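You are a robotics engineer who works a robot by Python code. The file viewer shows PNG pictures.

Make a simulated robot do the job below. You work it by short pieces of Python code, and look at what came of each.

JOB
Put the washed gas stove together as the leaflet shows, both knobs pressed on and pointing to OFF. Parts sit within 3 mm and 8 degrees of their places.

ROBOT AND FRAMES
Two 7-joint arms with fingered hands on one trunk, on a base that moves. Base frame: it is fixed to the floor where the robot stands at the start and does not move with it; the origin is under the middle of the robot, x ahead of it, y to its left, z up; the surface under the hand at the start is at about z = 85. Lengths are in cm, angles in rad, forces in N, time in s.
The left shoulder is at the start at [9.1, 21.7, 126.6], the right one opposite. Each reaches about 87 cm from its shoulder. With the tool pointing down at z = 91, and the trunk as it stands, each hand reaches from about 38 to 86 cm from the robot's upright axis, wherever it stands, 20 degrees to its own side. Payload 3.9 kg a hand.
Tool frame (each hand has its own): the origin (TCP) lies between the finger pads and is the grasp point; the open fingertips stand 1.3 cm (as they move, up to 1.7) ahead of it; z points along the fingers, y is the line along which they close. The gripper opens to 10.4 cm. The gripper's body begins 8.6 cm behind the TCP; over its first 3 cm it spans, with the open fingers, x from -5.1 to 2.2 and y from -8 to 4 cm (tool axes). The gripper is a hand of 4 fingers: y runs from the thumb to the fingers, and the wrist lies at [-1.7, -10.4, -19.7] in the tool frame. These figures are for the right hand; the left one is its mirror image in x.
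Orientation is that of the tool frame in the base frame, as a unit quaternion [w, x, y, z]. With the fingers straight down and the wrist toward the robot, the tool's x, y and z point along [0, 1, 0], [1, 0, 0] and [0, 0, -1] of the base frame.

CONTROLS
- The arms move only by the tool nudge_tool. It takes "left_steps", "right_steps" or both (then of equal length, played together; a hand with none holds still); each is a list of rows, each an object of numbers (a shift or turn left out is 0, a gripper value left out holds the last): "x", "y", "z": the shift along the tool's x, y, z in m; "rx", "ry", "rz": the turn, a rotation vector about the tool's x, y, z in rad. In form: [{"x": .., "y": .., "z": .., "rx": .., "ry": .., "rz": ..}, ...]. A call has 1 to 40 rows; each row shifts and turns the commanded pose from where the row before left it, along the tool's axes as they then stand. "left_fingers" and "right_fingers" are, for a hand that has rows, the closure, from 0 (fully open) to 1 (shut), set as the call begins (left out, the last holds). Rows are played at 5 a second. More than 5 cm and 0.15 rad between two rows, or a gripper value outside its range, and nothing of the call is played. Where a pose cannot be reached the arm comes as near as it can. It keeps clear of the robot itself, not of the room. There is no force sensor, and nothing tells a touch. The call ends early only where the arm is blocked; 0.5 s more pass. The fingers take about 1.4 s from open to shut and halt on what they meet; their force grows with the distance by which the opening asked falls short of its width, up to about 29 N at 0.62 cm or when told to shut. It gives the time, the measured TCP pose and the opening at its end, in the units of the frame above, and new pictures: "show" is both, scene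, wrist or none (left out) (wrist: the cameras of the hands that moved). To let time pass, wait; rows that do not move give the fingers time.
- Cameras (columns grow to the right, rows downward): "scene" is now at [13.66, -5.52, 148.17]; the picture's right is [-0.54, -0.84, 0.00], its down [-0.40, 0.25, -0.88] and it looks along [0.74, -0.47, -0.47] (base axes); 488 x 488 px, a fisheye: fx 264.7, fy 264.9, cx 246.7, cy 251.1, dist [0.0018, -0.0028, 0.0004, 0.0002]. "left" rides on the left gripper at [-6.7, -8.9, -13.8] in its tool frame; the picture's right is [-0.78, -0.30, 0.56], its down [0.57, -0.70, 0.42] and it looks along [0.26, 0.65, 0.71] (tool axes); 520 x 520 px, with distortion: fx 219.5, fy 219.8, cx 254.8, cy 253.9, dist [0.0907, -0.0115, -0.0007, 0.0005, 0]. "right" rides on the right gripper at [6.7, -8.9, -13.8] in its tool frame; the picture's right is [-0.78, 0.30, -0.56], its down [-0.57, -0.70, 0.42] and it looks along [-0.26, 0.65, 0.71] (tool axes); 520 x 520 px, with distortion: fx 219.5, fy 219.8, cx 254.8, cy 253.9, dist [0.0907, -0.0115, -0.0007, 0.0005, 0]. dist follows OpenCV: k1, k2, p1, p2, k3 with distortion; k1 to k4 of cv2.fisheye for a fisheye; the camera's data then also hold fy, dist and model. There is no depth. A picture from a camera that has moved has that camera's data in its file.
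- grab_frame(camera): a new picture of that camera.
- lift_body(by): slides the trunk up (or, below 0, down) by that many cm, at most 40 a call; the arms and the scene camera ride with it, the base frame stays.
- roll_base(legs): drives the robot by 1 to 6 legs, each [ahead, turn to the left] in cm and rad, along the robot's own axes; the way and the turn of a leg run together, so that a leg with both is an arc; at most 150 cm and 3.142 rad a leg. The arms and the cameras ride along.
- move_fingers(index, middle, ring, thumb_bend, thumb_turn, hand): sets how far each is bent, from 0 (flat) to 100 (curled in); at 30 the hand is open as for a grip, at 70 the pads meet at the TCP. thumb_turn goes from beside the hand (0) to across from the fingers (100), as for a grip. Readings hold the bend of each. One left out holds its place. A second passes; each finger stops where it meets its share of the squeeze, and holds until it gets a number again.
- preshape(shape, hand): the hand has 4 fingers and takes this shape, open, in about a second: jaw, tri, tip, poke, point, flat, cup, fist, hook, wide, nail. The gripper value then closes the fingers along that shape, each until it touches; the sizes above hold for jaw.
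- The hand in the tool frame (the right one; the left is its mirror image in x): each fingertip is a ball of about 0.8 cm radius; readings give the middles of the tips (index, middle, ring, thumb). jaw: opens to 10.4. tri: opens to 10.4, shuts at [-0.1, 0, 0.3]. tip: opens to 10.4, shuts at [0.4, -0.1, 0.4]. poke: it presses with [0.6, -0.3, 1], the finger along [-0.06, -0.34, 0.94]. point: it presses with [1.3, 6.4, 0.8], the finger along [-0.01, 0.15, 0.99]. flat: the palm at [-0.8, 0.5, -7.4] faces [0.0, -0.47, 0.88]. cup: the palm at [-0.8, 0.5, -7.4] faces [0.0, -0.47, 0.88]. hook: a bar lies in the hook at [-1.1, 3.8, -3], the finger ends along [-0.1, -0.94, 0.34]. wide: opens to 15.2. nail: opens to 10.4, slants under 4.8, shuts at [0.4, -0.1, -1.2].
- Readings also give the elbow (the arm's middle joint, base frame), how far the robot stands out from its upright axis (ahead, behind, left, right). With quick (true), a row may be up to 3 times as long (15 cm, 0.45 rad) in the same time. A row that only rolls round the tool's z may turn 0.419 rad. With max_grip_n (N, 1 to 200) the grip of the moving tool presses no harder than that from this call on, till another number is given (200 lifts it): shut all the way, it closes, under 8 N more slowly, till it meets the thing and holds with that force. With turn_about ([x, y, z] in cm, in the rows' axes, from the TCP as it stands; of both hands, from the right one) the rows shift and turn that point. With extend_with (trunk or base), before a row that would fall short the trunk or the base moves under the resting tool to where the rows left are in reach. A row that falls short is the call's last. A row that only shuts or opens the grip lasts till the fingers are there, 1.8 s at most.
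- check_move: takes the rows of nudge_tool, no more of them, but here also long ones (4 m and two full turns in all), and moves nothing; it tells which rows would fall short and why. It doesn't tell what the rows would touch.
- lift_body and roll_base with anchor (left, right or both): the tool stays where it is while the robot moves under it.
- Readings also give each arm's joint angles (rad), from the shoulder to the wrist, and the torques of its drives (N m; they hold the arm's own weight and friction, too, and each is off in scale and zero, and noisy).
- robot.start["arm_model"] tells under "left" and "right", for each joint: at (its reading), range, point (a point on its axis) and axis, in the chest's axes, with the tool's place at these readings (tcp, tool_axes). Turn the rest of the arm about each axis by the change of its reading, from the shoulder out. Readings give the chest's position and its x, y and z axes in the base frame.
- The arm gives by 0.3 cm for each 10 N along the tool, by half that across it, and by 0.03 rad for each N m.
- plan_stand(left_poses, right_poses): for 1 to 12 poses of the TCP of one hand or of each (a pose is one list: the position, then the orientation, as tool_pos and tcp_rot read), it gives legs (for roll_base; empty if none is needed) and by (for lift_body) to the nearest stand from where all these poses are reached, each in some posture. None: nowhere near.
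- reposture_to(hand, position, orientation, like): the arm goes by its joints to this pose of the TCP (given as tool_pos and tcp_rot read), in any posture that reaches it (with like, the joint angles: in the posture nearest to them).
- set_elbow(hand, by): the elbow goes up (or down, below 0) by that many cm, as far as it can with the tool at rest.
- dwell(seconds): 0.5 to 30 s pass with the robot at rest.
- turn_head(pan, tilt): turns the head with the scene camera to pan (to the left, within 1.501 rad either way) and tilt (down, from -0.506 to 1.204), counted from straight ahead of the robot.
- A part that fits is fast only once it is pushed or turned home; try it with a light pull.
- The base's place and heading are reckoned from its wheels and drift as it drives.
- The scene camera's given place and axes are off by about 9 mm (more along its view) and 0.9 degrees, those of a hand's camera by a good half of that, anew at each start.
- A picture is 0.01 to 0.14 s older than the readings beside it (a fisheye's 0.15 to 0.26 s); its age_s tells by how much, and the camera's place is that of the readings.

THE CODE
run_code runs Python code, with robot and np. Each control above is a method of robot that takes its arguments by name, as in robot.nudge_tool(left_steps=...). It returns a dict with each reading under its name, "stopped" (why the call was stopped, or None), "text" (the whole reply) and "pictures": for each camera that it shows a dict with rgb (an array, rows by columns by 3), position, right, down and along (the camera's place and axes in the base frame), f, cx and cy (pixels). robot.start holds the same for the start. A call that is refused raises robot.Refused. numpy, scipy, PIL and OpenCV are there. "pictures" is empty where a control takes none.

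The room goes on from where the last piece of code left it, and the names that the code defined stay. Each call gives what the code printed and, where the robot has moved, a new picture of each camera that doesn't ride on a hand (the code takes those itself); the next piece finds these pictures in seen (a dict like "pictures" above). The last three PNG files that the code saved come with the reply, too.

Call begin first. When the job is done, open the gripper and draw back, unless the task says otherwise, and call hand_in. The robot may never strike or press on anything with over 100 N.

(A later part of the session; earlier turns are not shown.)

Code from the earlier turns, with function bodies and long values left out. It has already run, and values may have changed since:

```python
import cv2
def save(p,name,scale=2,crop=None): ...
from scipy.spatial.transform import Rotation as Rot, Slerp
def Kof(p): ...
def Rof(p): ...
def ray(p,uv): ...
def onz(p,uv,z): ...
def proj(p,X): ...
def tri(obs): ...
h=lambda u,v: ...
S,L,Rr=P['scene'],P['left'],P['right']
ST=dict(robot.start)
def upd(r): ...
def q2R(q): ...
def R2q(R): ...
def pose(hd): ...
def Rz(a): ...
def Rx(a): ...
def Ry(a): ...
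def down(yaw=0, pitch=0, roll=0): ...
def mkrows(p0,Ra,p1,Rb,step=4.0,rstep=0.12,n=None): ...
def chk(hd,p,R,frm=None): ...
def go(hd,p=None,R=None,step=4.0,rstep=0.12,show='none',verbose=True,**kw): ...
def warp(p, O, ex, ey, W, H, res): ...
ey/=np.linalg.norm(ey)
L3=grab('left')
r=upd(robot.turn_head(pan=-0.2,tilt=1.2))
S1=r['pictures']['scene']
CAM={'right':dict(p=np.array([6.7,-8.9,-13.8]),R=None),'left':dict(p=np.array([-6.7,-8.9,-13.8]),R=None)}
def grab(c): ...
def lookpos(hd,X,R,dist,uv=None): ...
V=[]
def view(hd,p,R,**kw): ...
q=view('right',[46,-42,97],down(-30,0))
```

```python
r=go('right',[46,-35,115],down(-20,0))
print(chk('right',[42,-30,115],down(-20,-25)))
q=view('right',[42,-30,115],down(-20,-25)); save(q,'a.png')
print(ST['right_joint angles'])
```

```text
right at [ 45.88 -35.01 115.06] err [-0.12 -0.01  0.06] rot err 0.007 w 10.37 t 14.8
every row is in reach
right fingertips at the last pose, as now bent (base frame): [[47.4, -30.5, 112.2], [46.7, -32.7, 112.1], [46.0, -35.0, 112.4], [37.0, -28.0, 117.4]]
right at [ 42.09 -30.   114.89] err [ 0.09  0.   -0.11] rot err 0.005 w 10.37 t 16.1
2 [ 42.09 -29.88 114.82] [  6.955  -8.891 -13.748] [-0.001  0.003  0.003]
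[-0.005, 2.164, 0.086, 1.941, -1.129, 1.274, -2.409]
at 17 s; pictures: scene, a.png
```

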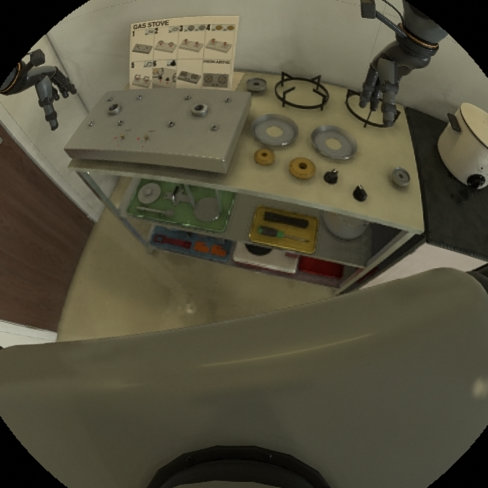

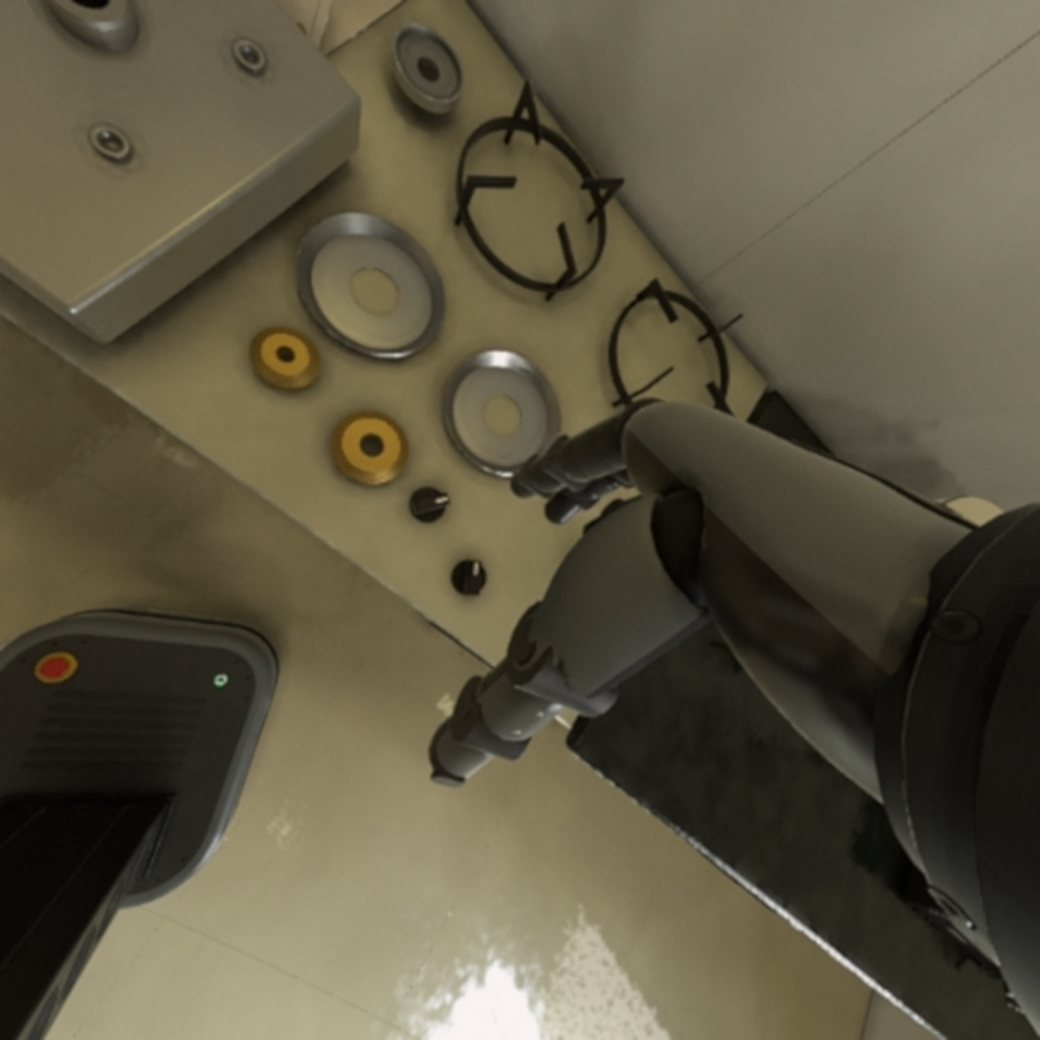

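```python
q=V[2]
for z in (10,20,30):
    print(z,onz(q,[h(75,612),h(170,613),h(250,628),h(277,665),h(225,830),h(180,885),h(125,906)],z)[:,:2].round(1).tolist())
E=onz(q,[h(0,313),h(240,478),h(490,666)],85);print(E)
n=np.array([np.cos(np.radians(-24.7)),np.sin(np.radians(-24.7)),0]);t=np.array([-n[1],n[0],0])
print(E@n,E@t)
print('pot knob',tri([(S,h(784,495)),(Rr,h(985,970))]))
print('pot handle',tri([(S,h(712,545)),(Rr,h(762,810)),(S1,h(908,245))]))
```

```text
10 [[20.9, 17.4], [22.9, 2.9], [21.8, -12.3], [14.6, -20.0], [-18.7, -20.5], [-28.1, -15.9], [-30.8, -8.0]]
20 [[22.6, 14.1], [24.5, 0.8], [23.5, -13.1], [16.9, -20.2], [-13.6, -20.7], [-22.2, -16.4], [-24.8, -9.2]]
30 [[24.4, 10.8], [26.1, -1.3], [25.2, -14.0], [19.2, -20.4], [-8.6, -20.9], [-16.4, -17.0], [-18.7, -10.4]]
[[ 54.59    2.792  85.   ]
 [ 47.014 -14.261  85.   ]
 [ 34.097 -41.61   85.   ]]
[48.429 48.672 48.365] [ 25.348   6.69  -23.556]
pot knob (array([  53.694, -100.074,  104.04 ]), [0.37, 0.37])
pot handle (array([ 55.332, -75.616, 101.421]), [1.16, 1.77, 1.62])
at 17 s; pictures: none, as the robot has not moved
```

```python
r=go('right',[46,-30,116],down(0,0))
r=upd(robot.roll_base(legs=[[0,0.155],[21.5,0],[0,-0.587]]))
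print(r['text'])
r=upd(robot.turn_head(pan=0.15,tilt=0.85)); save(r['pictures']['scene'],'s.png',2)
```

```text
right at [ 46.   -30.21 116.39] err [ 0.   -0.21  0.39] rot err 0.003 w 10.37 t 18.6
t: 22.9
left_tool_pos: [87.69, 3.53, 116.03]
left_tcp_rot: [-0.001, 0.843, 0.537, -0.001]
left_gripper_width: 10.34
left_shape: jaw
left_bend: [30.0, 30.0, 30.0, 30.0, 98.0]
left_fingertips: [[-1.13, 5.91, 0.35], [1.14, 6.03, 0.43], [3.51, 5.96, -0.07], [-0.05, -6.0, 0.1]]
left_joint angles: [1.312, 1.541, -1.075, 1.674, -1.649, 1.127, -2.637]
left_joint torques: [13.45, 5.92, 8.78, 0.28, 0.43, -0.58, 0.06]
left_elbow: [60.05, 37.57, 132.58]
right_tool_pos: [50.37, -43.39, 116.19]
right_tcp_rot: [-0.001, 0.842, 0.539, 0.0]
right_gripper_width: 10.37
right_shape: jaw
right_bend: [30.0, 30.0, 30.0, 30.0, 98.0]
right_fingertips: [[1.13, 5.87, 0.24], [-1.08, 5.99, 0.36], [-3.47, 5.96, 0.0], [-0.05, -6.05, 0.09]]
right_joint angles: [0.628, 2.241, -0.546, 2.15, -1.246, 0.803, -2.683]
right_joint torques: [6.06, 8.47, 6.96, -4.54, 0.72, -0.73, 0.04]
right_elbow: [6.67, -40.47, 141.86]
trunk travel left (down, up): [-70.0, 24.0]
robot x, y, heading: [21.32, 2.91, -0.432]
stands out: [68.1, 23.6, 54.6, 53.6]
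chest position: [21.12, 3.05, 124.67]
chest axes: [[0.9084, -0.418, 0.0], [0.418, 0.9084, 0.0004], [-0.0002, -0.0004, 1.0]]
head pan, tilt: [-0.199, 1.199]
at 24 s; pictures: scene, s.png
```

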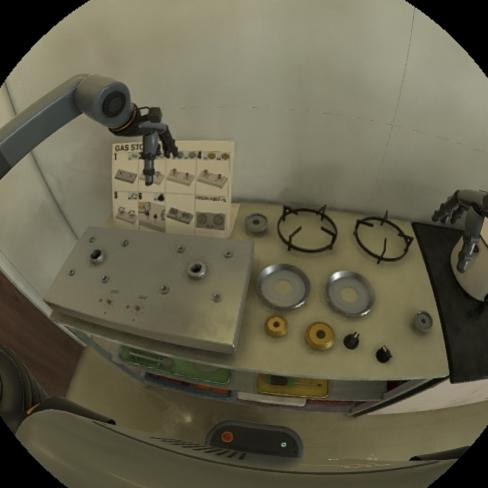

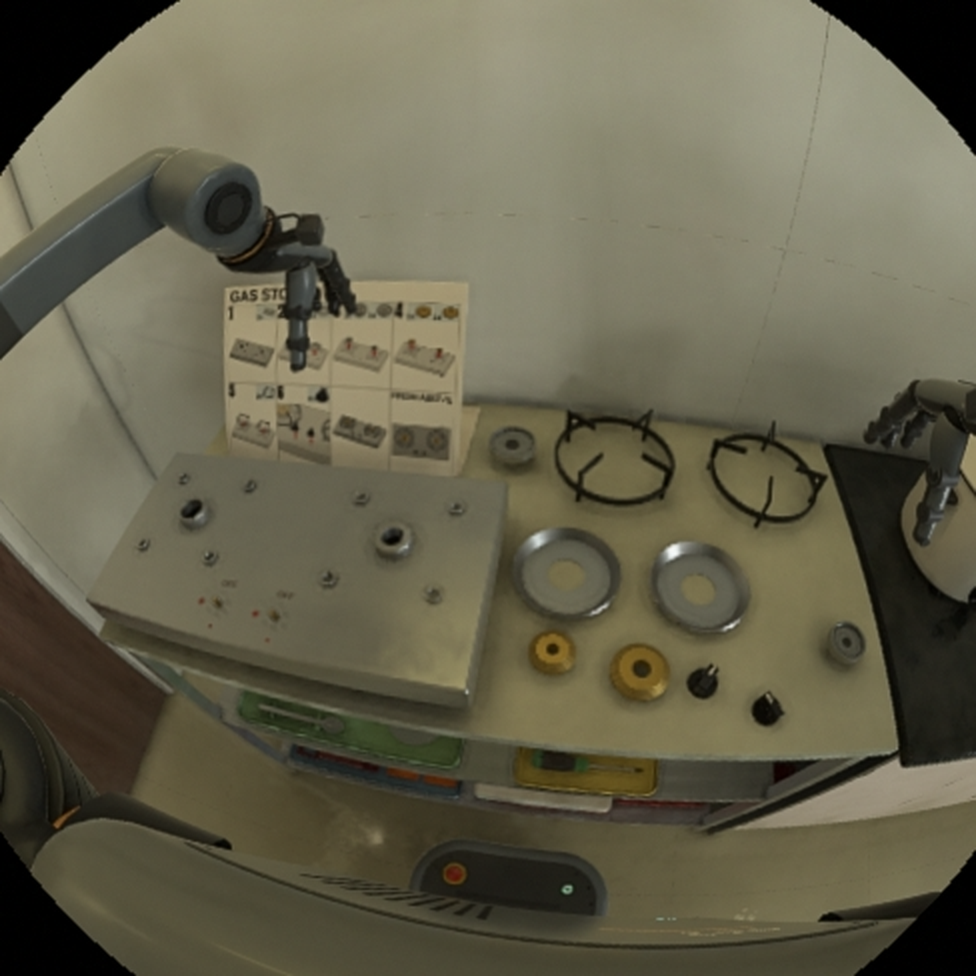

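```python
WR=Rz(24.7); Wt=np.zeros(3)   # W = WR@odo + Wt
def pose(hd): return WR@np.array(ST[hd+'_tool_pos'],float)+Wt,WR@q2R(ST[hd+'_tcp_rot'])
def toodo(p,R): return (WR.T@(np.array(p,float)-Wt)),WR.T@R
def cvt(p):
    p=dict(p); p['position']=WR@p['position']+Wt
    for k in('right','down','along'): p[k]=WR@p[k]
    return p
def grab(c):
    r=robot.grab_frame(camera=c); p=cvt(r['pictures'][c])
    p['cam']=c
    if c!='scene':
        p['tp'],p['tR']=pose(c); p['q']=list(ST[c+'_joint angles']); p['tips']=np.array(ST[c+'_fingertips'])
    p['nom']=(p['position'].copy(),Rof(p))
    return p
Vold=V; V=[]
def view(hd,p,R,**kw):
    r=go(hd,p,R,**kw)
    r=upd(robot.dwell(seconds=0.6))
    q=grab(hd); V.append(q)
    print(' view',len(V)-1,q['tR'].T@(q['position']-q['tp']),'q',ST[hd+'_joint angles'])
    return q
def mosaic(ps,name,cols=2,scale=1):
    ims=[p['rgb'] if isinstance(p,dict) else p for p in ps]
    H=max(i.shape[0] for i in ims);W=max(i.shape[1] for i in ims)
    rows=(len(ims)+cols-1)//cols
    M=np.zeros((rows*H,cols*W,3),'u1')
    for k,i in enumerate(ims): M[k//cols*H:k//cols*H+i.shape[0],k%cols*W:k%cols*W+i.shape[1]]=i
    save(M,name,scale)
print(pose('left'),pose('right'))
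plan=[([66,50,93],down(0,0),30,(330,250)),([60,48,93],down(-25,-15),28,(350,280)),([68,62,93],down(20,0),26,(330,250)),([66,35,93],down(-30,10),27,(330,250))]
for X,R,d,uv in plan:
    p=lookpos('left',X,R,d,uv); print(p); print(chk('left',p,R)[:250])
```

```text
(array([ 78.219,  39.84 , 116.01 ]), array([[ 0.005,  1.   , -0.004],
       [ 1.   , -0.005,  0.   ],
       [ 0.   , -0.004, -1.   ]])) (array([ 63.889, -18.363, 116.2  ]), array([[ 0.001,  1.   , -0.002],
       [ 1.   , -0.001,  0.001],
       [ 0.001, -0.002, -1.   ]]))
[ 58.884  56.997 104.682]
left hand would fall short: row 3 (row 3: joint 1, 7 at its end (1 is at the shoulder); short by 3.6 cm and 0.017 rad; another posture of the arm reaches the last pose; with extend_with the robot looks for a place from which the rows are in reach)
le
[ 63.565  53.821 105.126]
left hand would fall short: row 2, 3 (row 2: joint 7 at its end (1 is at the shoulder); short by 5.7 cm and 0.122 rad; another posture of the arm reaches the last pose; with extend_with the robot looks for a place from which the rows are in reach)
le
[ 60.922  66.833 101.289]
every row is in reach
left fingertips at the last pose, as now bent (base frame): [[89.1, 33.6, 101.0], [89.3, 35.9, 100.9], [89.5, 38.3, 101.3], [77.3, 35.8, 101.2]]
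[ 63.398  44.552 101.039]
left hand would fall short: row 2, 3 (row 2: joint 7 at its end (1 is at the shoulder); short by 3.5 cm and 0.087 rad; another posture of the arm reaches the last pose; with extend_with the robot looks for a place from which the rows are in reach)
le
at 24 s; pictures: scene
```

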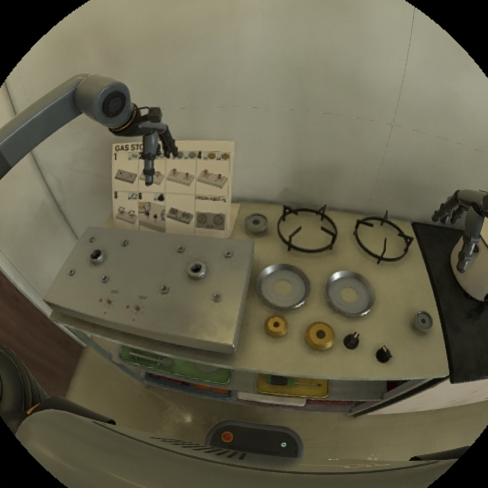

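```python
AM=robot.start['arm_model']
def chest():
    return WR@np.array(ST['chest position'])+Wt, WR@np.array(ST['chest axes']).T
def fk(hd,q,ch=None,full=False):
    m=AM[hd];R=np.eye(3);p=np.zeros(3);pts=[]
    for i in range(7):
        ax=np.array(m['axis'][i]);ax=ax/np.linalg.norm(ax);pt=np.array(m['point'][i])
        pts.append(R@pt+p)
        Ri=Rot.from_rotvec(ax*(q[i]-m['at'][i])).as_matrix()
        p=p+R@(pt-Ri@pt);R=R@Ri
    tp=R@np.array(m['tcp'])+p;tR=R@np.array(m['tool_axes']).T
    cp,cR=ch or chest()
    if full: return cR@tp+cp,cR@tR,np.array(pts)@cR.T+cp
    return cR@tp+cp,cR@tR
for hd in('left','right'):
    p,R=fk(hd,ST[hd+'_joint angles']);print(p-pose(hd)[0],Rot.from_matrix(R.T@pose(hd)[1]).as_rotvec())
from scipy.optimize import least_squares
def ik(hd,p,R,q0,ch=None,wmid=0.3):
    rg=np.array(AM[hd]['range']);mid=rg.mean(1);hw=(rg[:,1]-rg[:,0])/2
    ch=ch or chest()
    def f(q):
        pp,RR=fk(hd,q,ch)
        return np.r_[(pp-p)*3,Rot.from_matrix(R.T@RR).as_rotvec()*100,wmid*((q-mid)/hw)**3*3]
    s=least_squares(f,np.clip(q0,rg[:,0]+.01,rg[:,1]-.01),bounds=(rg[:,0],rg[:,1]))
    pp,RR,pts=fk(hd,s.x,ch,True)
    return s.x,round(float(np.linalg.norm(pp-p)),2),round(float(np.min(hw-np.abs(s.x-mid))),2),pts[3]
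qa=np.array([1.312, 1.541, -1.075, 1.674, -1.649, 1.127, -2.637]);qb=qa.copy();qb[4]+=np.pi;qb[5]*=-1;qb[6]+=np.pi
for p,R in [([70,63,96],down(0)),([70,63,96],down(30)),([71,10,87],down(-30)),([71,10,87],down(0)),([92,20,87],down(-10)),([58,1,87],down(-40)),([56,52,95],down(0)),([56,52,95],down(-90)),([56,52,95],down(90)),([86,5,88],down(-20))]:
    print(p,np.degrees(np.arctan2(R[1,1],R[0,1])).round());print('  A',ik('left',np.array(p,float),R,qa));print('  B',ik('left',np.array(p,float),R,qb))
```

```text
[ 0.01  -0.056 -0.049] [0.001 0.001 0.   ]
[ 0.038 -0.149 -0.012] [-0.001  0.001 -0.002]
[70, 63, 96] 0.0
  A (array([-0.012,  1.744, -0.375,  1.608, -1.558,  0.528, -3.002]), 2.15, 0.0, array([ 27.618,  62.63 , 128.562]))
  B (array([ 0.013,  1.819, -0.48 ,  1.867,  1.402, -0.44 ,  0.431]), 0.0, 0.65, array([ 27.634,  62.306, 130.489]))
[70, 63, 96] 30.0
  A (array([ 0.636,  1.819, -1.028,  1.653, -1.85 ,  0.657, -2.269]), 0.0, 0.73, array([ 29.783,  61.98 , 131.342]))
  B (array([-0.063,  1.71 , -0.384,  1.946,  0.837, -0.785,  1.293]), 0.0, 0.57, array([ 27.193,  62.786, 127.454]))
[71, 10, 87] -30.0
  A (array([ 1.453,  0.745, -1.731,  1.654, -2.237,  0.664, -2.036]), 0.0, 0.63, array([ 54.084,  43.852, 125.781]))
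  B (array([ 0.707,  0.654, -1.173,  1.879,  0.404, -1.061,  0.892]), 0.0, 0.63, array([ 45.383,  46.987, 107.677]))
[71, 10, 87] 0.0
  A (array([ 1.58 ,  0.577, -1.823,  1.637, -2.27 ,  1.008, -1.394]), 0.0, 0.59, array([ 55.586,  38.366, 127.73 ]))
  B (array([ 0.814,  0.57 , -1.311,  1.839,  0.269, -1.383,  1.505]), 0.0, 0.62, array([ 47.772,  44.106, 108.508]))
[92, 20, 87] -10.0
  A (array([ 1.309,  0.531, -1.574,  0.73 , -1.694,  0.59 , -2.703]), 0.0, 0.3, array([ 54.753,  39.255, 120.102]))
  B (array([ 0.985,  0.463, -1.085,  1.069,  0.674, -0.858,  0.765]), 0.0, 0.86, array([ 51.541,  40.046, 111.992]))
[58, 1, 87] -40.0
  A (array([ 1.534,  0.518, -1.753,  1.875, -2.424,  0.852, -1.737]), 0.0, 0.44, array([ 55.803,  37.056, 126.034]))
  B (array([ 0.581,  0.461, -1.298,  2.034,  0.178, -1.241,  0.898]), 0.0, 0.48, array([ 42.651,  42.602, 102.804]))
[56, 52, 95] 0.0
  A (array([ 0.03 ,  2.333, -0.743,  2.182, -1.937,  0.05 , -2.234]), 0.01, 0.23, array([ 26.85 ,  56.234, 143.256]))
  B (array([ 0.489,  2.248, -1.42 ,  2.324, -0.339, -0.152,  2.135]), 0.01, 0.19, array([ 22.575,  58.47 , 140.057]))
[56, 52, 95] -90.0
  A (array([ 1.587,  1.273, -2.566,  1.193, -2.862, -1.282, -2.403]), 8.96, 0.0, array([ 44.638,  55.939, 131.365]))
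  B (array([ 0.656,  1.916, -1.064,  1.942,  2.505, -1.061, -1.707]), 0.0, 0.36, array([ 28.12 ,  61.574, 133.525]))
[56, 52, 95] 90.0
  A (array([ 1.047,  1.762, -1.383,  2.173, -2.064,  1.567, -0.804]), 0.0, 0.34, array([ 32.22 ,  61.553, 131.64 ]))
  B (array([ 0.111,  1.647, -0.587,  2.45 ,  0.873, -1.746,  2.553]), 0.01, 0.06, array([ 28.51 ,  62.807, 125.563]))
[86, 5, 88] -20.0
  A (array([ 1.435,  0.346, -1.666,  0.836, -1.783,  0.626, -2.492]), 0.0, 0.51, array([ 55.674,  33.093, 121.877]))
  B (array([ 1.083,  0.319, -1.26 ,  1.165,  0.647, -0.907,  0.917]), 0.0, 0.72, array([ 52.745,  35.193, 112.836]))
at 24 s; pictures: none, as the robot has not moved
```

```python
def repost(hd,p,R,q0):
    q,e,mg,el=ik(hd,np.array(p,float),R,q0)
    print('ik',q,e,mg,el)
    po,Ro=toodo(p,R)
    r=upd(robot.reposture_to(hand=hd,position=[float(x) for x in po],orientation=R2q(Ro),like=[float(x) for x in q]))
    print(r['stopped'],pose(hd)[0],ST[hd+'_joint angles'],ST['t'])
    return r
go('left',[66,45,116],down(10))
q0=np.array(ST['left_joint angles']);q1=ik('left',np.array([64,50,112.]),down(0),qb)[0]
for s in np.linspace(0,1,7):
    p,R,pts=fk('left',q0+(q1-q0)*s,full=True);print(p,R[:,2],pts[3])
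```

```text
left at [ 66.06   45.144 116.23 ] err [0.06  0.144 0.23 ] rot err 0.004 w 10.34 t 26.1
[ 66.145  45.04  116.252] [ 0.003  0.002 -1.   ] [ 25.049  60.494 136.77 ]
[ 66.614  32.705 122.547] [ 0.127 -0.751 -0.648] [ 24.14   60.333 136.977]
[ 69.756  29.975 132.542] [ 0.454 -0.889  0.069] [ 23.233  60.141 137.179]
[ 74.273  36.531 137.383] [ 0.853 -0.334  0.402] [ 22.328  59.917 137.376]
[ 76.112  45.919 132.885] [0.946 0.325 0.003] [ 21.426  59.661 137.568]
[ 72.462  51.247 122.266] [ 0.563  0.453 -0.691] [ 20.528  59.373 137.754]
[ 64.007  50.003 112.   ] [-0. -0. -1.] [ 19.635  59.053 137.935]
at 26 s; pictures: scene
```

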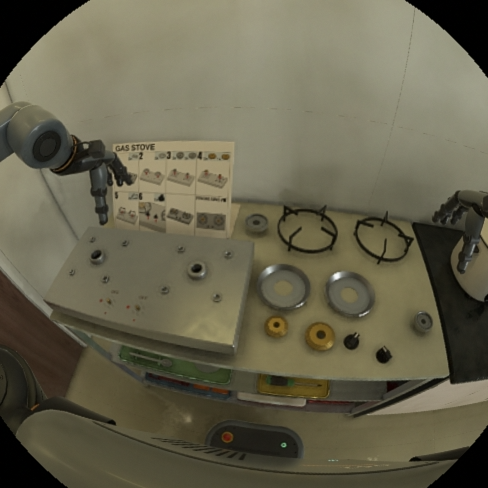

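```python
try:
    r=repost('left',[64,50,112],down(0),qb)
except robot.Refused as e: print(e)
```

```text
ik [ 1.189  2.254 -1.267  2.452  1.481 -0.737  0.688] 0.01 0.06 [ 19.635  59.053 137.935]
None [ 64.055  49.957 112.02 ] [1.115, 2.262, -1.199, 2.454, 1.492, -0.712, 0.695] 31.0
at 31 s; pictures: scene
```

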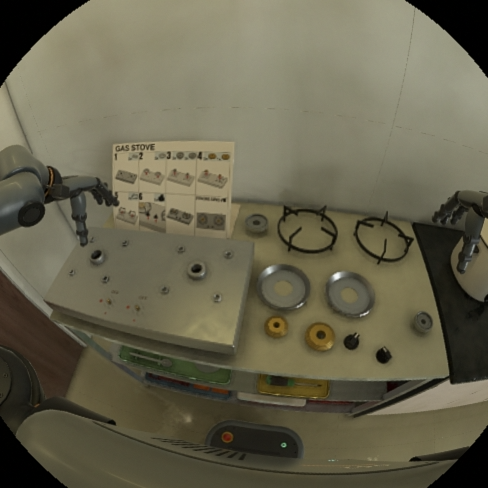

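```python
def reach(hd,p,R,frm=None):
    tx=chk(hd,p,R,frm); ok=tx.startswith('every row')
    if not ok: print('  NOT in reach',np.array(p),tx.split('\n')[0][:300])
    return ok
plan=[([66,50,93],down(0,0),30,(330,250)),([60,48,93],down(-25,-15),28,(350,280)),([68,62,93],down(20,0),26,(330,250)),([66,35,93],down(-30,10),29,(330,250)),([64,45,93],down(30,-20),30,(350,250)),([64,50,93],down(-55,0,0),30,(350,250))]
for X,R,d,uv in plan:
    p=lookpos('left',X,R,d,uv); print(p)
    if p[2]>100 and reach('left',p,R): view('left',p,R)
mosaic(V[:4],'a.png'); mosaic(V[4:],'b.png') if len(V)>4 else 0
```

```text
[ 58.884  56.997 104.682]
left at [ 59.059  57.158 104.72 ] err [0.175 0.161 0.038] rot err 0.003 w 10.35 t 32.3
 view 0 [ -6.841  -8.873 -13.689] q [1.019, 2.391, -1.471, 2.431, 1.429, -0.414, 0.499]
[ 63.565  53.821 105.126]
left at [ 63.347  53.627 104.98 ] err [-0.218 -0.194 -0.146] rot err 0.007 w 10.35 t 34.3
 view 1 [ -6.621  -8.818 -13.643] q [1.126, 2.026, -1.29, 2.155, 1.848, -0.904, -0.068]
[ 60.922  66.833 101.289]
left at [ 61.025  66.835 101.38 ] err [0.103 0.002 0.091] rot err 0.005 w 10.35 t 36.7
 view 2 [ -6.685  -8.856 -13.702] q [0.941, 2.239, -1.557, 2.169, 1.112, -0.394, 0.967]
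[ 62.248  45.236 102.525]
left at [ 61.768  45.141 102.48 ] err [-0.48  -0.095 -0.045] rot err 0.005 w 10.35 t 39.3
 view 3 [ -6.652  -8.821 -13.726] q [0.874, 2.224, -1.293, 2.487, 1.812, -0.175, -0.141]
[ 58.381  52.072 106.587]
left at [ 58.758  52.309 106.7  ] err [0.377 0.236 0.113] rot err 0.004 w 10.35 t 42.2
 view 4 [ -6.827  -8.778 -13.784] q [0.459, 2.309, -0.658, 2.375, 1.731, -0.894, 1.103]
[ 67.936  59.955 105.313]
left at [ 67.937  59.921 105.09 ] err [ 0.    -0.034 -0.223] rot err 0.007 w 10.35 t 45.8
 view 5 [ -6.491  -8.867 -13.842] q [0.754, 1.834, -0.895, 1.592, 2.433, -1.089, -1.143]
at 46 s; pictures: scene, a.png, b.png
```

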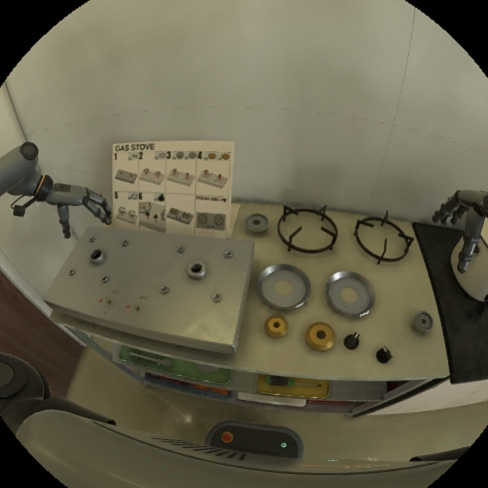

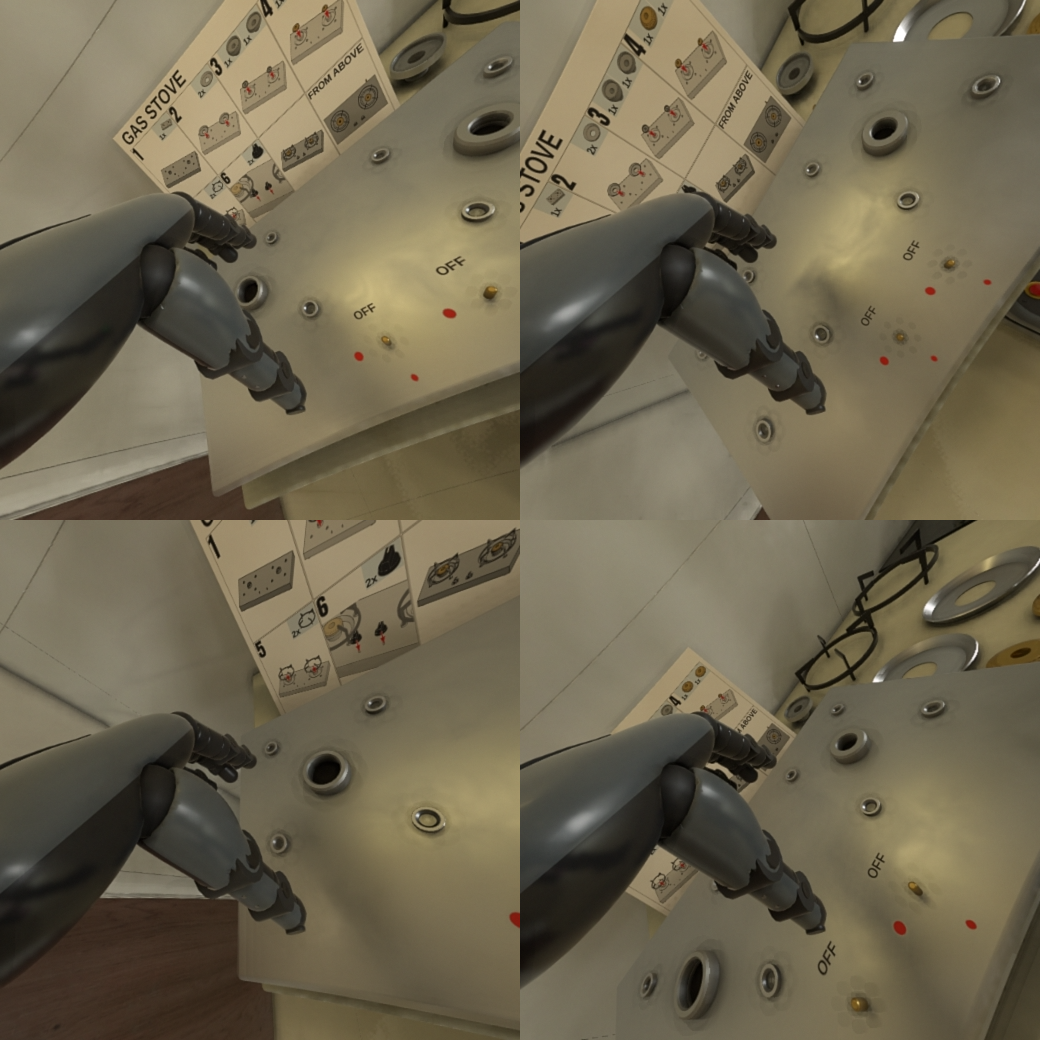

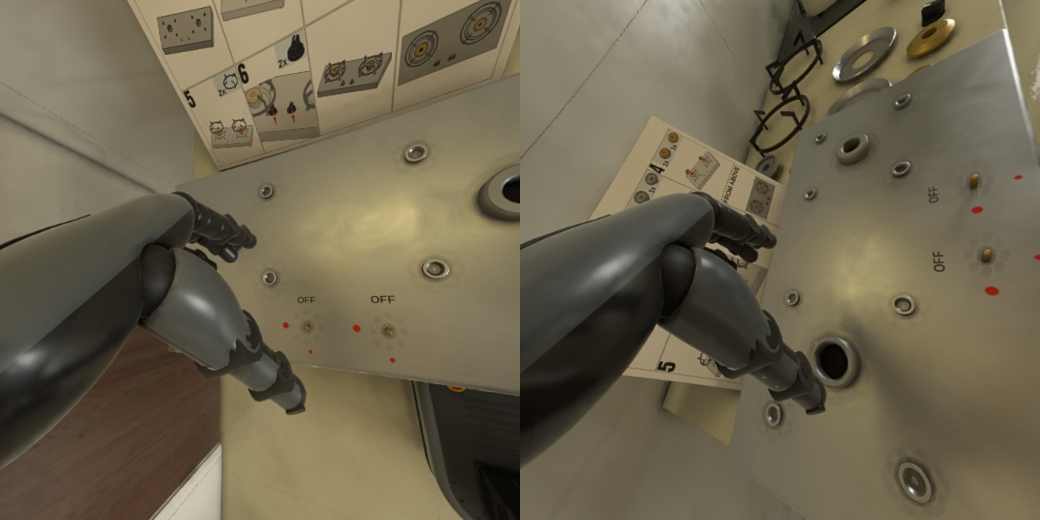

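```python
go('left',[62,68,112],down(10,0))
try:
    r=repost('right',[68,-15,112],down(0),qb)
except robot.Refused as e: print(e)
plan=[([68,32,93],down(0,0),28,(180,250)),([64,40,93],down(30,-10),30,(160,260)),([64,42,93],down(55,0),30,(170,250)),([68,32,93],down(-20,-15),28,(160,250)),([62,42,93],down(20,10),32,(150,280))]
for X,R,d,uv in plan:
    p=lookpos('right',X,R,d,uv); print(p,reach('right',p,R))
```

```text
left at [ 62.126  67.936 112.07 ] err [ 0.126 -0.064  0.07 ] rot err 0.006 w 10.35 t 48.9
ik [ 0.32   1.638 -0.184  2.426  1.174 -1.222  1.025] 0.0 0.09 [ 30.707 -39.11  127.349]
None [ 68.039 -15.133 112.08 ] [0.325, 1.611, -0.185, 2.421, 1.161, -1.246, 1.021] 54.0
[ 62.052  24.908 102.985] True
[ 65.918  31.492 106.493] True
[ 66.963  32.12  105.023] True
[ 63.168  24.289 104.456] True
[ 59.103  32.533 108.006] True
at 54 s; pictures: scene
```

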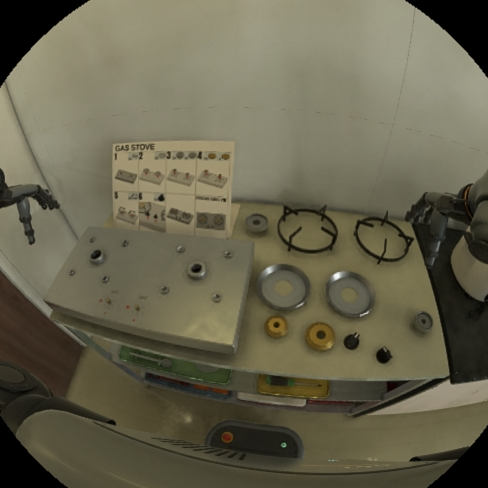

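```python
go('right',[64,15,110],down(10))
for X,R,d,uv in plan:
    p=lookpos('right',X,R,d,uv)
    if p[2]>100 and reach('right',p,R): view('right',p,R)
mosaic(V[6:10],'a.png'); mosaic(V[10:],'b.png')
```

```text
right at [ 63.886  15.482 110.1  ] err [-0.114  0.482  0.1  ] rot err 0.004 w 10.37 t 56.0
right at [ 61.936  24.58  102.89 ] err [-0.116 -0.329 -0.095] rot err 0.010 w 10.37 t 57.2
 view 6 [  6.821  -8.904 -13.697] q [1.196, 0.34, -1.281, 2.039, 0.606, -1.834, 1.742]
right at [ 65.888  31.758 106.37 ] err [-0.03   0.266 -0.123] rot err 0.008 w 10.37 t 59.4
 view 7 [  6.766  -8.912 -13.715] q [1.361, 0.232, -1.145, 1.688, 0.937, -1.525, 1.115]
right at [ 67.033  31.9   105.15 ] err [ 0.07  -0.22   0.127] rot err 0.008 w 10.37 t 61.2
 view 8 [  6.758  -8.818 -13.873] q [1.258, 0.354, -1.157, 1.782, 0.906, -1.196, 0.693]
right at [ 63.102  24.126 104.29 ] err [-0.066 -0.164 -0.166] rot err 0.003 w 10.37 t 64.5
 view 9 [  6.868  -8.998 -13.76 ] q [1.323, 0.333, -1.185, 1.88, 1.026, -1.887, 2.018]
right at [ 59.23   32.856 108.26 ] err [0.126 0.323 0.254] rot err 0.006 w 10.37 t 67.0
 view 10 [  6.667  -8.978 -13.972] q [1.56, 0.311, -1.422, 2.047, 0.677, -1.569, 1.752]
at 68 s; pictures: scene, a.png, b.png
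```

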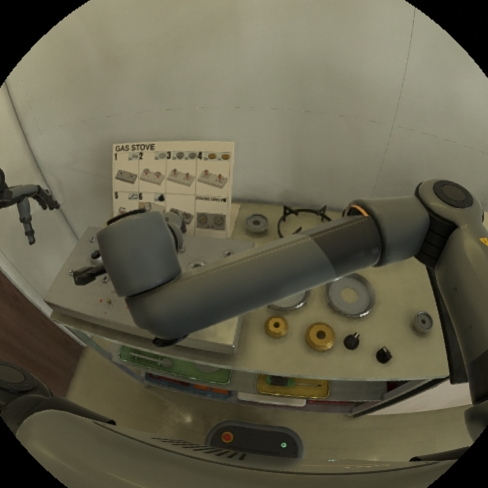

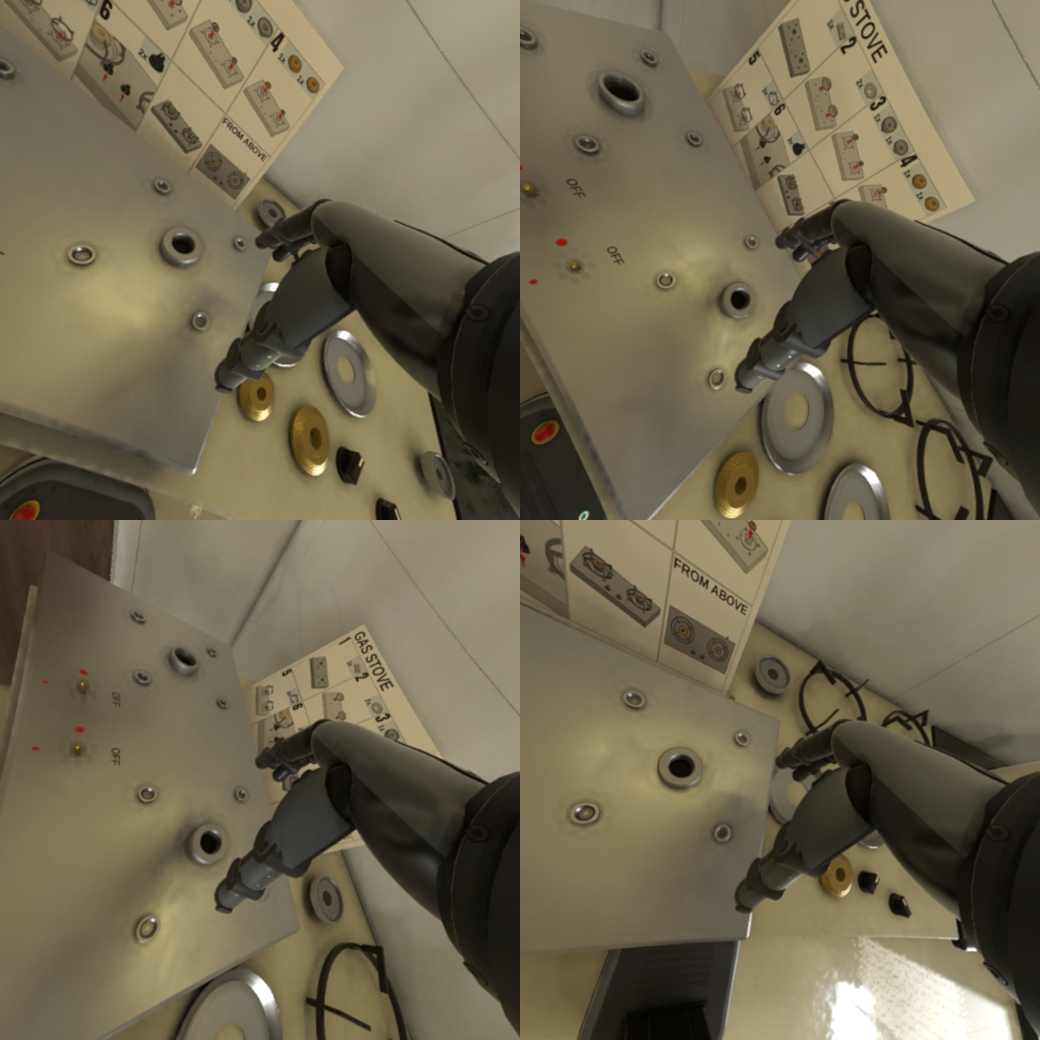

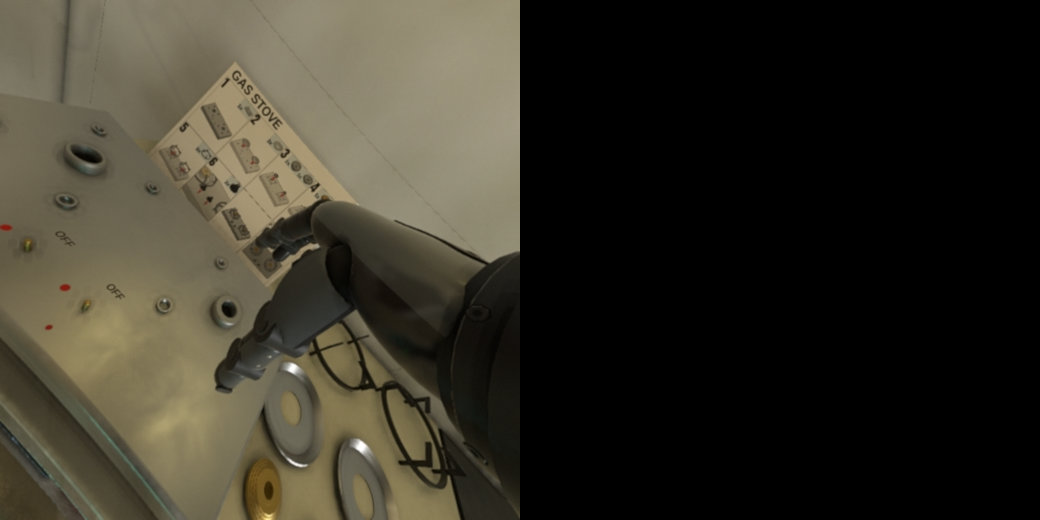

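```python
def reddot(p,uv,rad=9):
    im=p['rgb'].astype(float);u,v=int(round(uv[0])),int(round(uv[1]))
    if u<rad or v<rad or u>=im.shape[1]-rad or v>=im.shape[0]-rad: 
        rad=min(u,v,im.shape[1]-1-u,im.shape[0]-1-v)
        if rad<5: return None
    w=im[v-rad:v+rad+1,u-rad:u+rad+1]
    g=w[...,1];bg=np.median(np.r_[g[0],g[-1],g[:,0],g[:,-1]])
    s=(w[...,0]-w[...,1]);s=s-np.median(s)
    if s.max()<30: return None
    m=cv2.dilate((s>0.4*s.max()).astype('u1'),np.ones((3,3),'u1'))
    wt=np.clip(bg-g,0,None)*m
    yy,xx=np.mgrid[-rad:rad+1,-rad:rad+1]
    return np.array([u+(wt*xx).sum()/wt.sum(),v+(wt*yy).sum()/wt.sum()])
# names: sockets L/R burner: LFL,LFR,LBL,LBR,RFL,RFR,RBL,RBR ; dots: Lb (big, left knob), Ls, Rb, Rs
raw={0:dict(Lb=(358,356),Ls=(414,377),Rb=(449,313),LFR=(310,308),LBR=(271,237),RFL=(478,210),RBL=(379,154),RBR=(498,65)),
1:dict(Lb=(884,360),Ls=(934,358),Rb=(930,291),Rs=(987,282),LFL=(764,430),LFR=(822,333),RFL=(908,199),RBL=(812,168),RBR=(865,79),RFR=(986,85)),
2:dict(LBL=(271,747),LBR=(375,703),LFL=(279,843),LFR=(428,819)),
3:dict(Rb=(899,928),Rs=(971,924),LFR=(769,979),LBL=(648,984),RFL=(870,805),RBL=(791,775),RBR=(838,709),RFR=(933,707)),
4:dict(Lb=(286,325),Ls=(311,351),Rb=(356,328),Rs=(392,360),LFR=(270,277),LBR=(267,190),RFL=(436,268),RBL=(416,152)),
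5:dict(Lb=(992,291),Rb=(977,210),Rs=(1018,177),LFL=(913,482),LFR=(903,304),LBL=(773,414),LBR=(792,297),RFL=(901,168),RBL=(810,194),RBR=(820,138),RFR=(902,100)),
6:dict(RFL=(81,254),RBL=(162,185),RBR=(240,243),RFR=(201,321)),
7:dict(Rb=(561,242),Rs=(533,281),LFR=(587,143),LBL=(649,57),LBR=(694,138),RFL=(666,280),RBL=(752,242),RFR=(716,379)),
8:dict(Lb=(83,672),Ls=(46,682),Rb=(79,729),Rs=(36,748),LFL=(138,617),LFR=(142,677),LBL=(211,652),LBR=(223,703),RFL=(148,793),RBL=(241,794),RFR=(148,928)),
9:dict(RFL=(584,813),RBL=(633,699),RBR=(741,737),RFR=(722,832)),
10:dict(Rb=(65,287),Rs=(49,327),LFR=(66,201),LBL=(99,129),LBR=(153,187),RFL=(164,304),RBL=(221,262))}
OBS=[]
for i,d in raw.items():
    for k,uv in d.items():
        uv=np.array(uv,float)%520
        if len(k)==2:
            u2=reddot(V[i],uv)
            if u2 is not None: OBS.append((i,k,u2,0.3))
        else: OBS.append((i,k,uv,0.8))
CAM0={'right':dict(p=np.array([6.75,-8.87,-13.77]),R=CAM['right']['R']),'left':dict(p=np.array([-6.72,-8.85,-13.75]),R=CAM['left']['R'])}
for c in CAM0:
    vs=[v for v in V if v['cam']==c]
    CAM0[c]['p']=np.mean([v['tR'].T@(v['nom'][0]-v['tp']) for v in vs],0)
    CAM0[c]['R']=Rot.from_matrix([v['tR'].T@v['nom'][1] for v in vs]).mean().as_matrix()
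def toolest(v):
    c=CAM0[v['cam']];R2=v['nom'][1]@c['R'].T
    R=Rot.from_matrix([R2,v['tR']]).mean().as_matrix()
    p2=v['nom'][0]-R@c['p']
    return (p2+v['tp'])/2,R
HE={c:np.zeros(6) for c in CAM0}
def campose(v,he=None,d=None):
    tp,tR=toolest(v);c=CAM0[v['cam']];he=HE[v['cam']] if he is None else he
    if d is not None: tp=tp+d[:3];tR=Rot.from_rotvec(d[3:]).as_matrix()@tR
    return tp+tR@(c['p']+he[:3]),tR@Rot.from_rotvec(he[3:]).as_matrix()@c['R']
def setpose(v,p,R):
    v['position']=p;v['right'],v['down'],v['along']=R[:,0],R[:,1],R[:,2]
def pj(v,p,R,X):
    c=(np.atleast_2d(X)-p)@R;x=c[:,0]/c[:,2];y=c[:,1]/c[:,2];r2=x*x+y*y;D=v['dist']
    k=1+D[0]*r2+D[1]*r2**2
    return np.c_[(x*k+2*D[2]*x*y+D[3]*(r2+2*x*x))*v['f']+v['cx'],(y*k+D[2]*(r2+2*y*y)+2*D[3]*x*y)*v['fy']+v['cy']]
PT={}
def BA(OBS,sp=0.08,sr=0.002):
    names=sorted({o[1] for o in OBS});views=sorted({o[0] for o in OBS})
    for k in names:
        if k not in PT: PT[k]=tri([(V[o[0]],o[2]) for o in OBS if o[1]==k])[0]
    by={i:([names.index(o[1]) for o in OBS if o[0]==i],np.array([o[2] for o in OBS if o[0]==i]),np.array([o[3] for o in OBS if o[0]==i])) for i in views}
    nv=len(views);TE={i:toolest(V[i]) for i in views}
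    x0=np.r_[HE['left'],HE['right'],np.zeros(nv*6),np.concatenate([PT[k] for k in names])]
    def cp(x,j,i):
        v=V[i];he=x[:6] if v['cam']=='left' else x[6:12];d=x[12+6*j:18+6*j];c=CAM0[v['cam']]
        tp=TE[i][0]+d[:3];tR=cv2.Rodrigues(d[3:])[0]@TE[i][1]
        return tp+tR@(c['p']+he[:3]),tR@cv2.Rodrigues(he[3:])[0]@c['R']
    def f(x):
        X=x[12+6*nv:].reshape(-1,3);r=[]
        for j,i in enumerate(views):
            p,R=cp(x,j,i);ix,uv,s=by[i]
            e=((pj(V[i],p,R,X[ix])-uv)/s[:,None]).ravel()
            r.append(e/np.sqrt(1+(e/3)**2)**0.5)
        r.append((x[12:12+6*nv].reshape(-1,6)/np.array([sp]*3+[sr]*3)).ravel())
        r.append((x[:12].reshape(2,6)/np.array([.4]*3+[.008]*3)).ravel())
        return np.concatenate(r)
    s=least_squares(f,x0,x_scale='jac');x=s.x
    HE['left']=x[:6].copy();HE['right']=x[6:12].copy()
    sd=np.sqrt(np.diag(np.linalg.inv(s.jac.T@s.jac)))
    print('HE left',HE['left']*[1,1,1,57.3,57.3,57.3],'sd',sd[:6]*[1,1,1,57.3,57.3,57.3]);print('HE right',HE['right']*[1,1,1,57.3,57.3,57.3],'sd',sd[6:12]*[1,1,1,57.3,57.3,57.3])
    X=x[12+6*nv:].reshape(-1,3)
    for k,xx in zip(names,X): PT[k]=xx
    for j,i in enumerate(views):
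        p,R=cp(x,j,i);setpose(V[i],p,R);ix,uv,sg=by[i]
        print(i,len(ix),'rms %.2f'%np.sqrt(np.mean((pj(V[i],p,R,X[ix])-uv)**2)),x[12+6*j:18+6*j]*[1,1,1,57.3,57.3,57.3])
BA(OBS)
for k in PT: print(k,PT[k])
```

```text
HE left [ 0.482  0.537  0.412  0.052 -0.018  0.148] sd [0.097 0.114 0.168 0.223 0.166 0.187]
HE right [ 0.113 -0.584 -0.541 -0.252 -0.     0.057] sd [0.136 0.132 0.186 0.245 0.237 0.196]
0 8 rms 0.27 [ 0.026  0.019  0.022  0.007  0.001 -0.018]
1 10 rms 0.39 [-0.054 -0.03   0.022 -0.024  0.067 -0.013]
2 4 rms 0.40 [ 0.008  0.005 -0.01  -0.003  0.018  0.018]
3 8 rms 0.24 [ 0.006  0.019 -0.019 -0.02  -0.021  0.008]
4 8 rms 0.30 [-0.029  0.022 -0.071  0.024  0.019  0.007]
5 11 rms 0.27 [ 0.011 -0.022  0.05  -0.027 -0.028 -0.01 ]
6 4 rms 0.21 [ 0.034  0.049  0.004  0.02  -0.014 -0.009]
7 8 rms 0.49 [ 0.035  0.005 -0.001 -0.029 -0.007  0.037]
8 11 rms 0.43 [ 0.008 -0.05  -0.007  0.052 -0.05   0.029]
9 4 rms 0.55 [ 0.006 -0.008  0.035  0.018 -0.015 -0.049]
10 7 rms 0.32 [-0.05  -0.007 -0.024 -0.025  0.059 -0.009]
LBL [74.527 69.59  92.804]
LBR [74.548 56.476 92.981]
LFL [61.495 69.637 92.637]
LFR [61.464 56.409 92.981]
Lb [55.204 54.603 92.555]
Ls [52.275 51.619 92.594]
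RBL [74.635 38.543 92.961]
RBR [74.693 25.487 92.895]
RFL [61.562 38.456 93.034]
RFR [61.633 25.41  92.947]
Rb [55.253 46.206 92.548]
Rs [52.315 43.234 92.555]
at 68 s; pictures: none, as the robot has not moved
```

```python
TRw,e=tri([(V[6],(343,67)),(V[7],(975-520,201)),(V[3],(690-520,646-520)),(V[5],(653-520,116))]);print(TRw,e)
TLw,e=tri([(V[0],(112,136)),(V[8],(364,622-520)),(V[10],(235,62))]);print(TLw,e)
exl=TRw-TLw;print(np.linalg.norm(exl));exl/=np.linalg.norm(exl)
eyl=WR@ey;eyl-=exl*(eyl@exl);eyl/=np.linalg.norm(eyl);print(exl,eyl)
mosaic([warp(v,TLw-exl-eyl,exl,eyl,44,32,8) for v in V],'a.png',cols=3)
```

```text
[100.11   27.913 111.353] [0.13, 0.05, 0.25, 0.11]
[ 99.784  69.294 111.702] [0.17, 0.07, 0.23]
41.38400119323063
[ 0.008 -1.    -0.008] [-0.51   0.003 -0.86 ]
at 68 s; pictures: a.png
```

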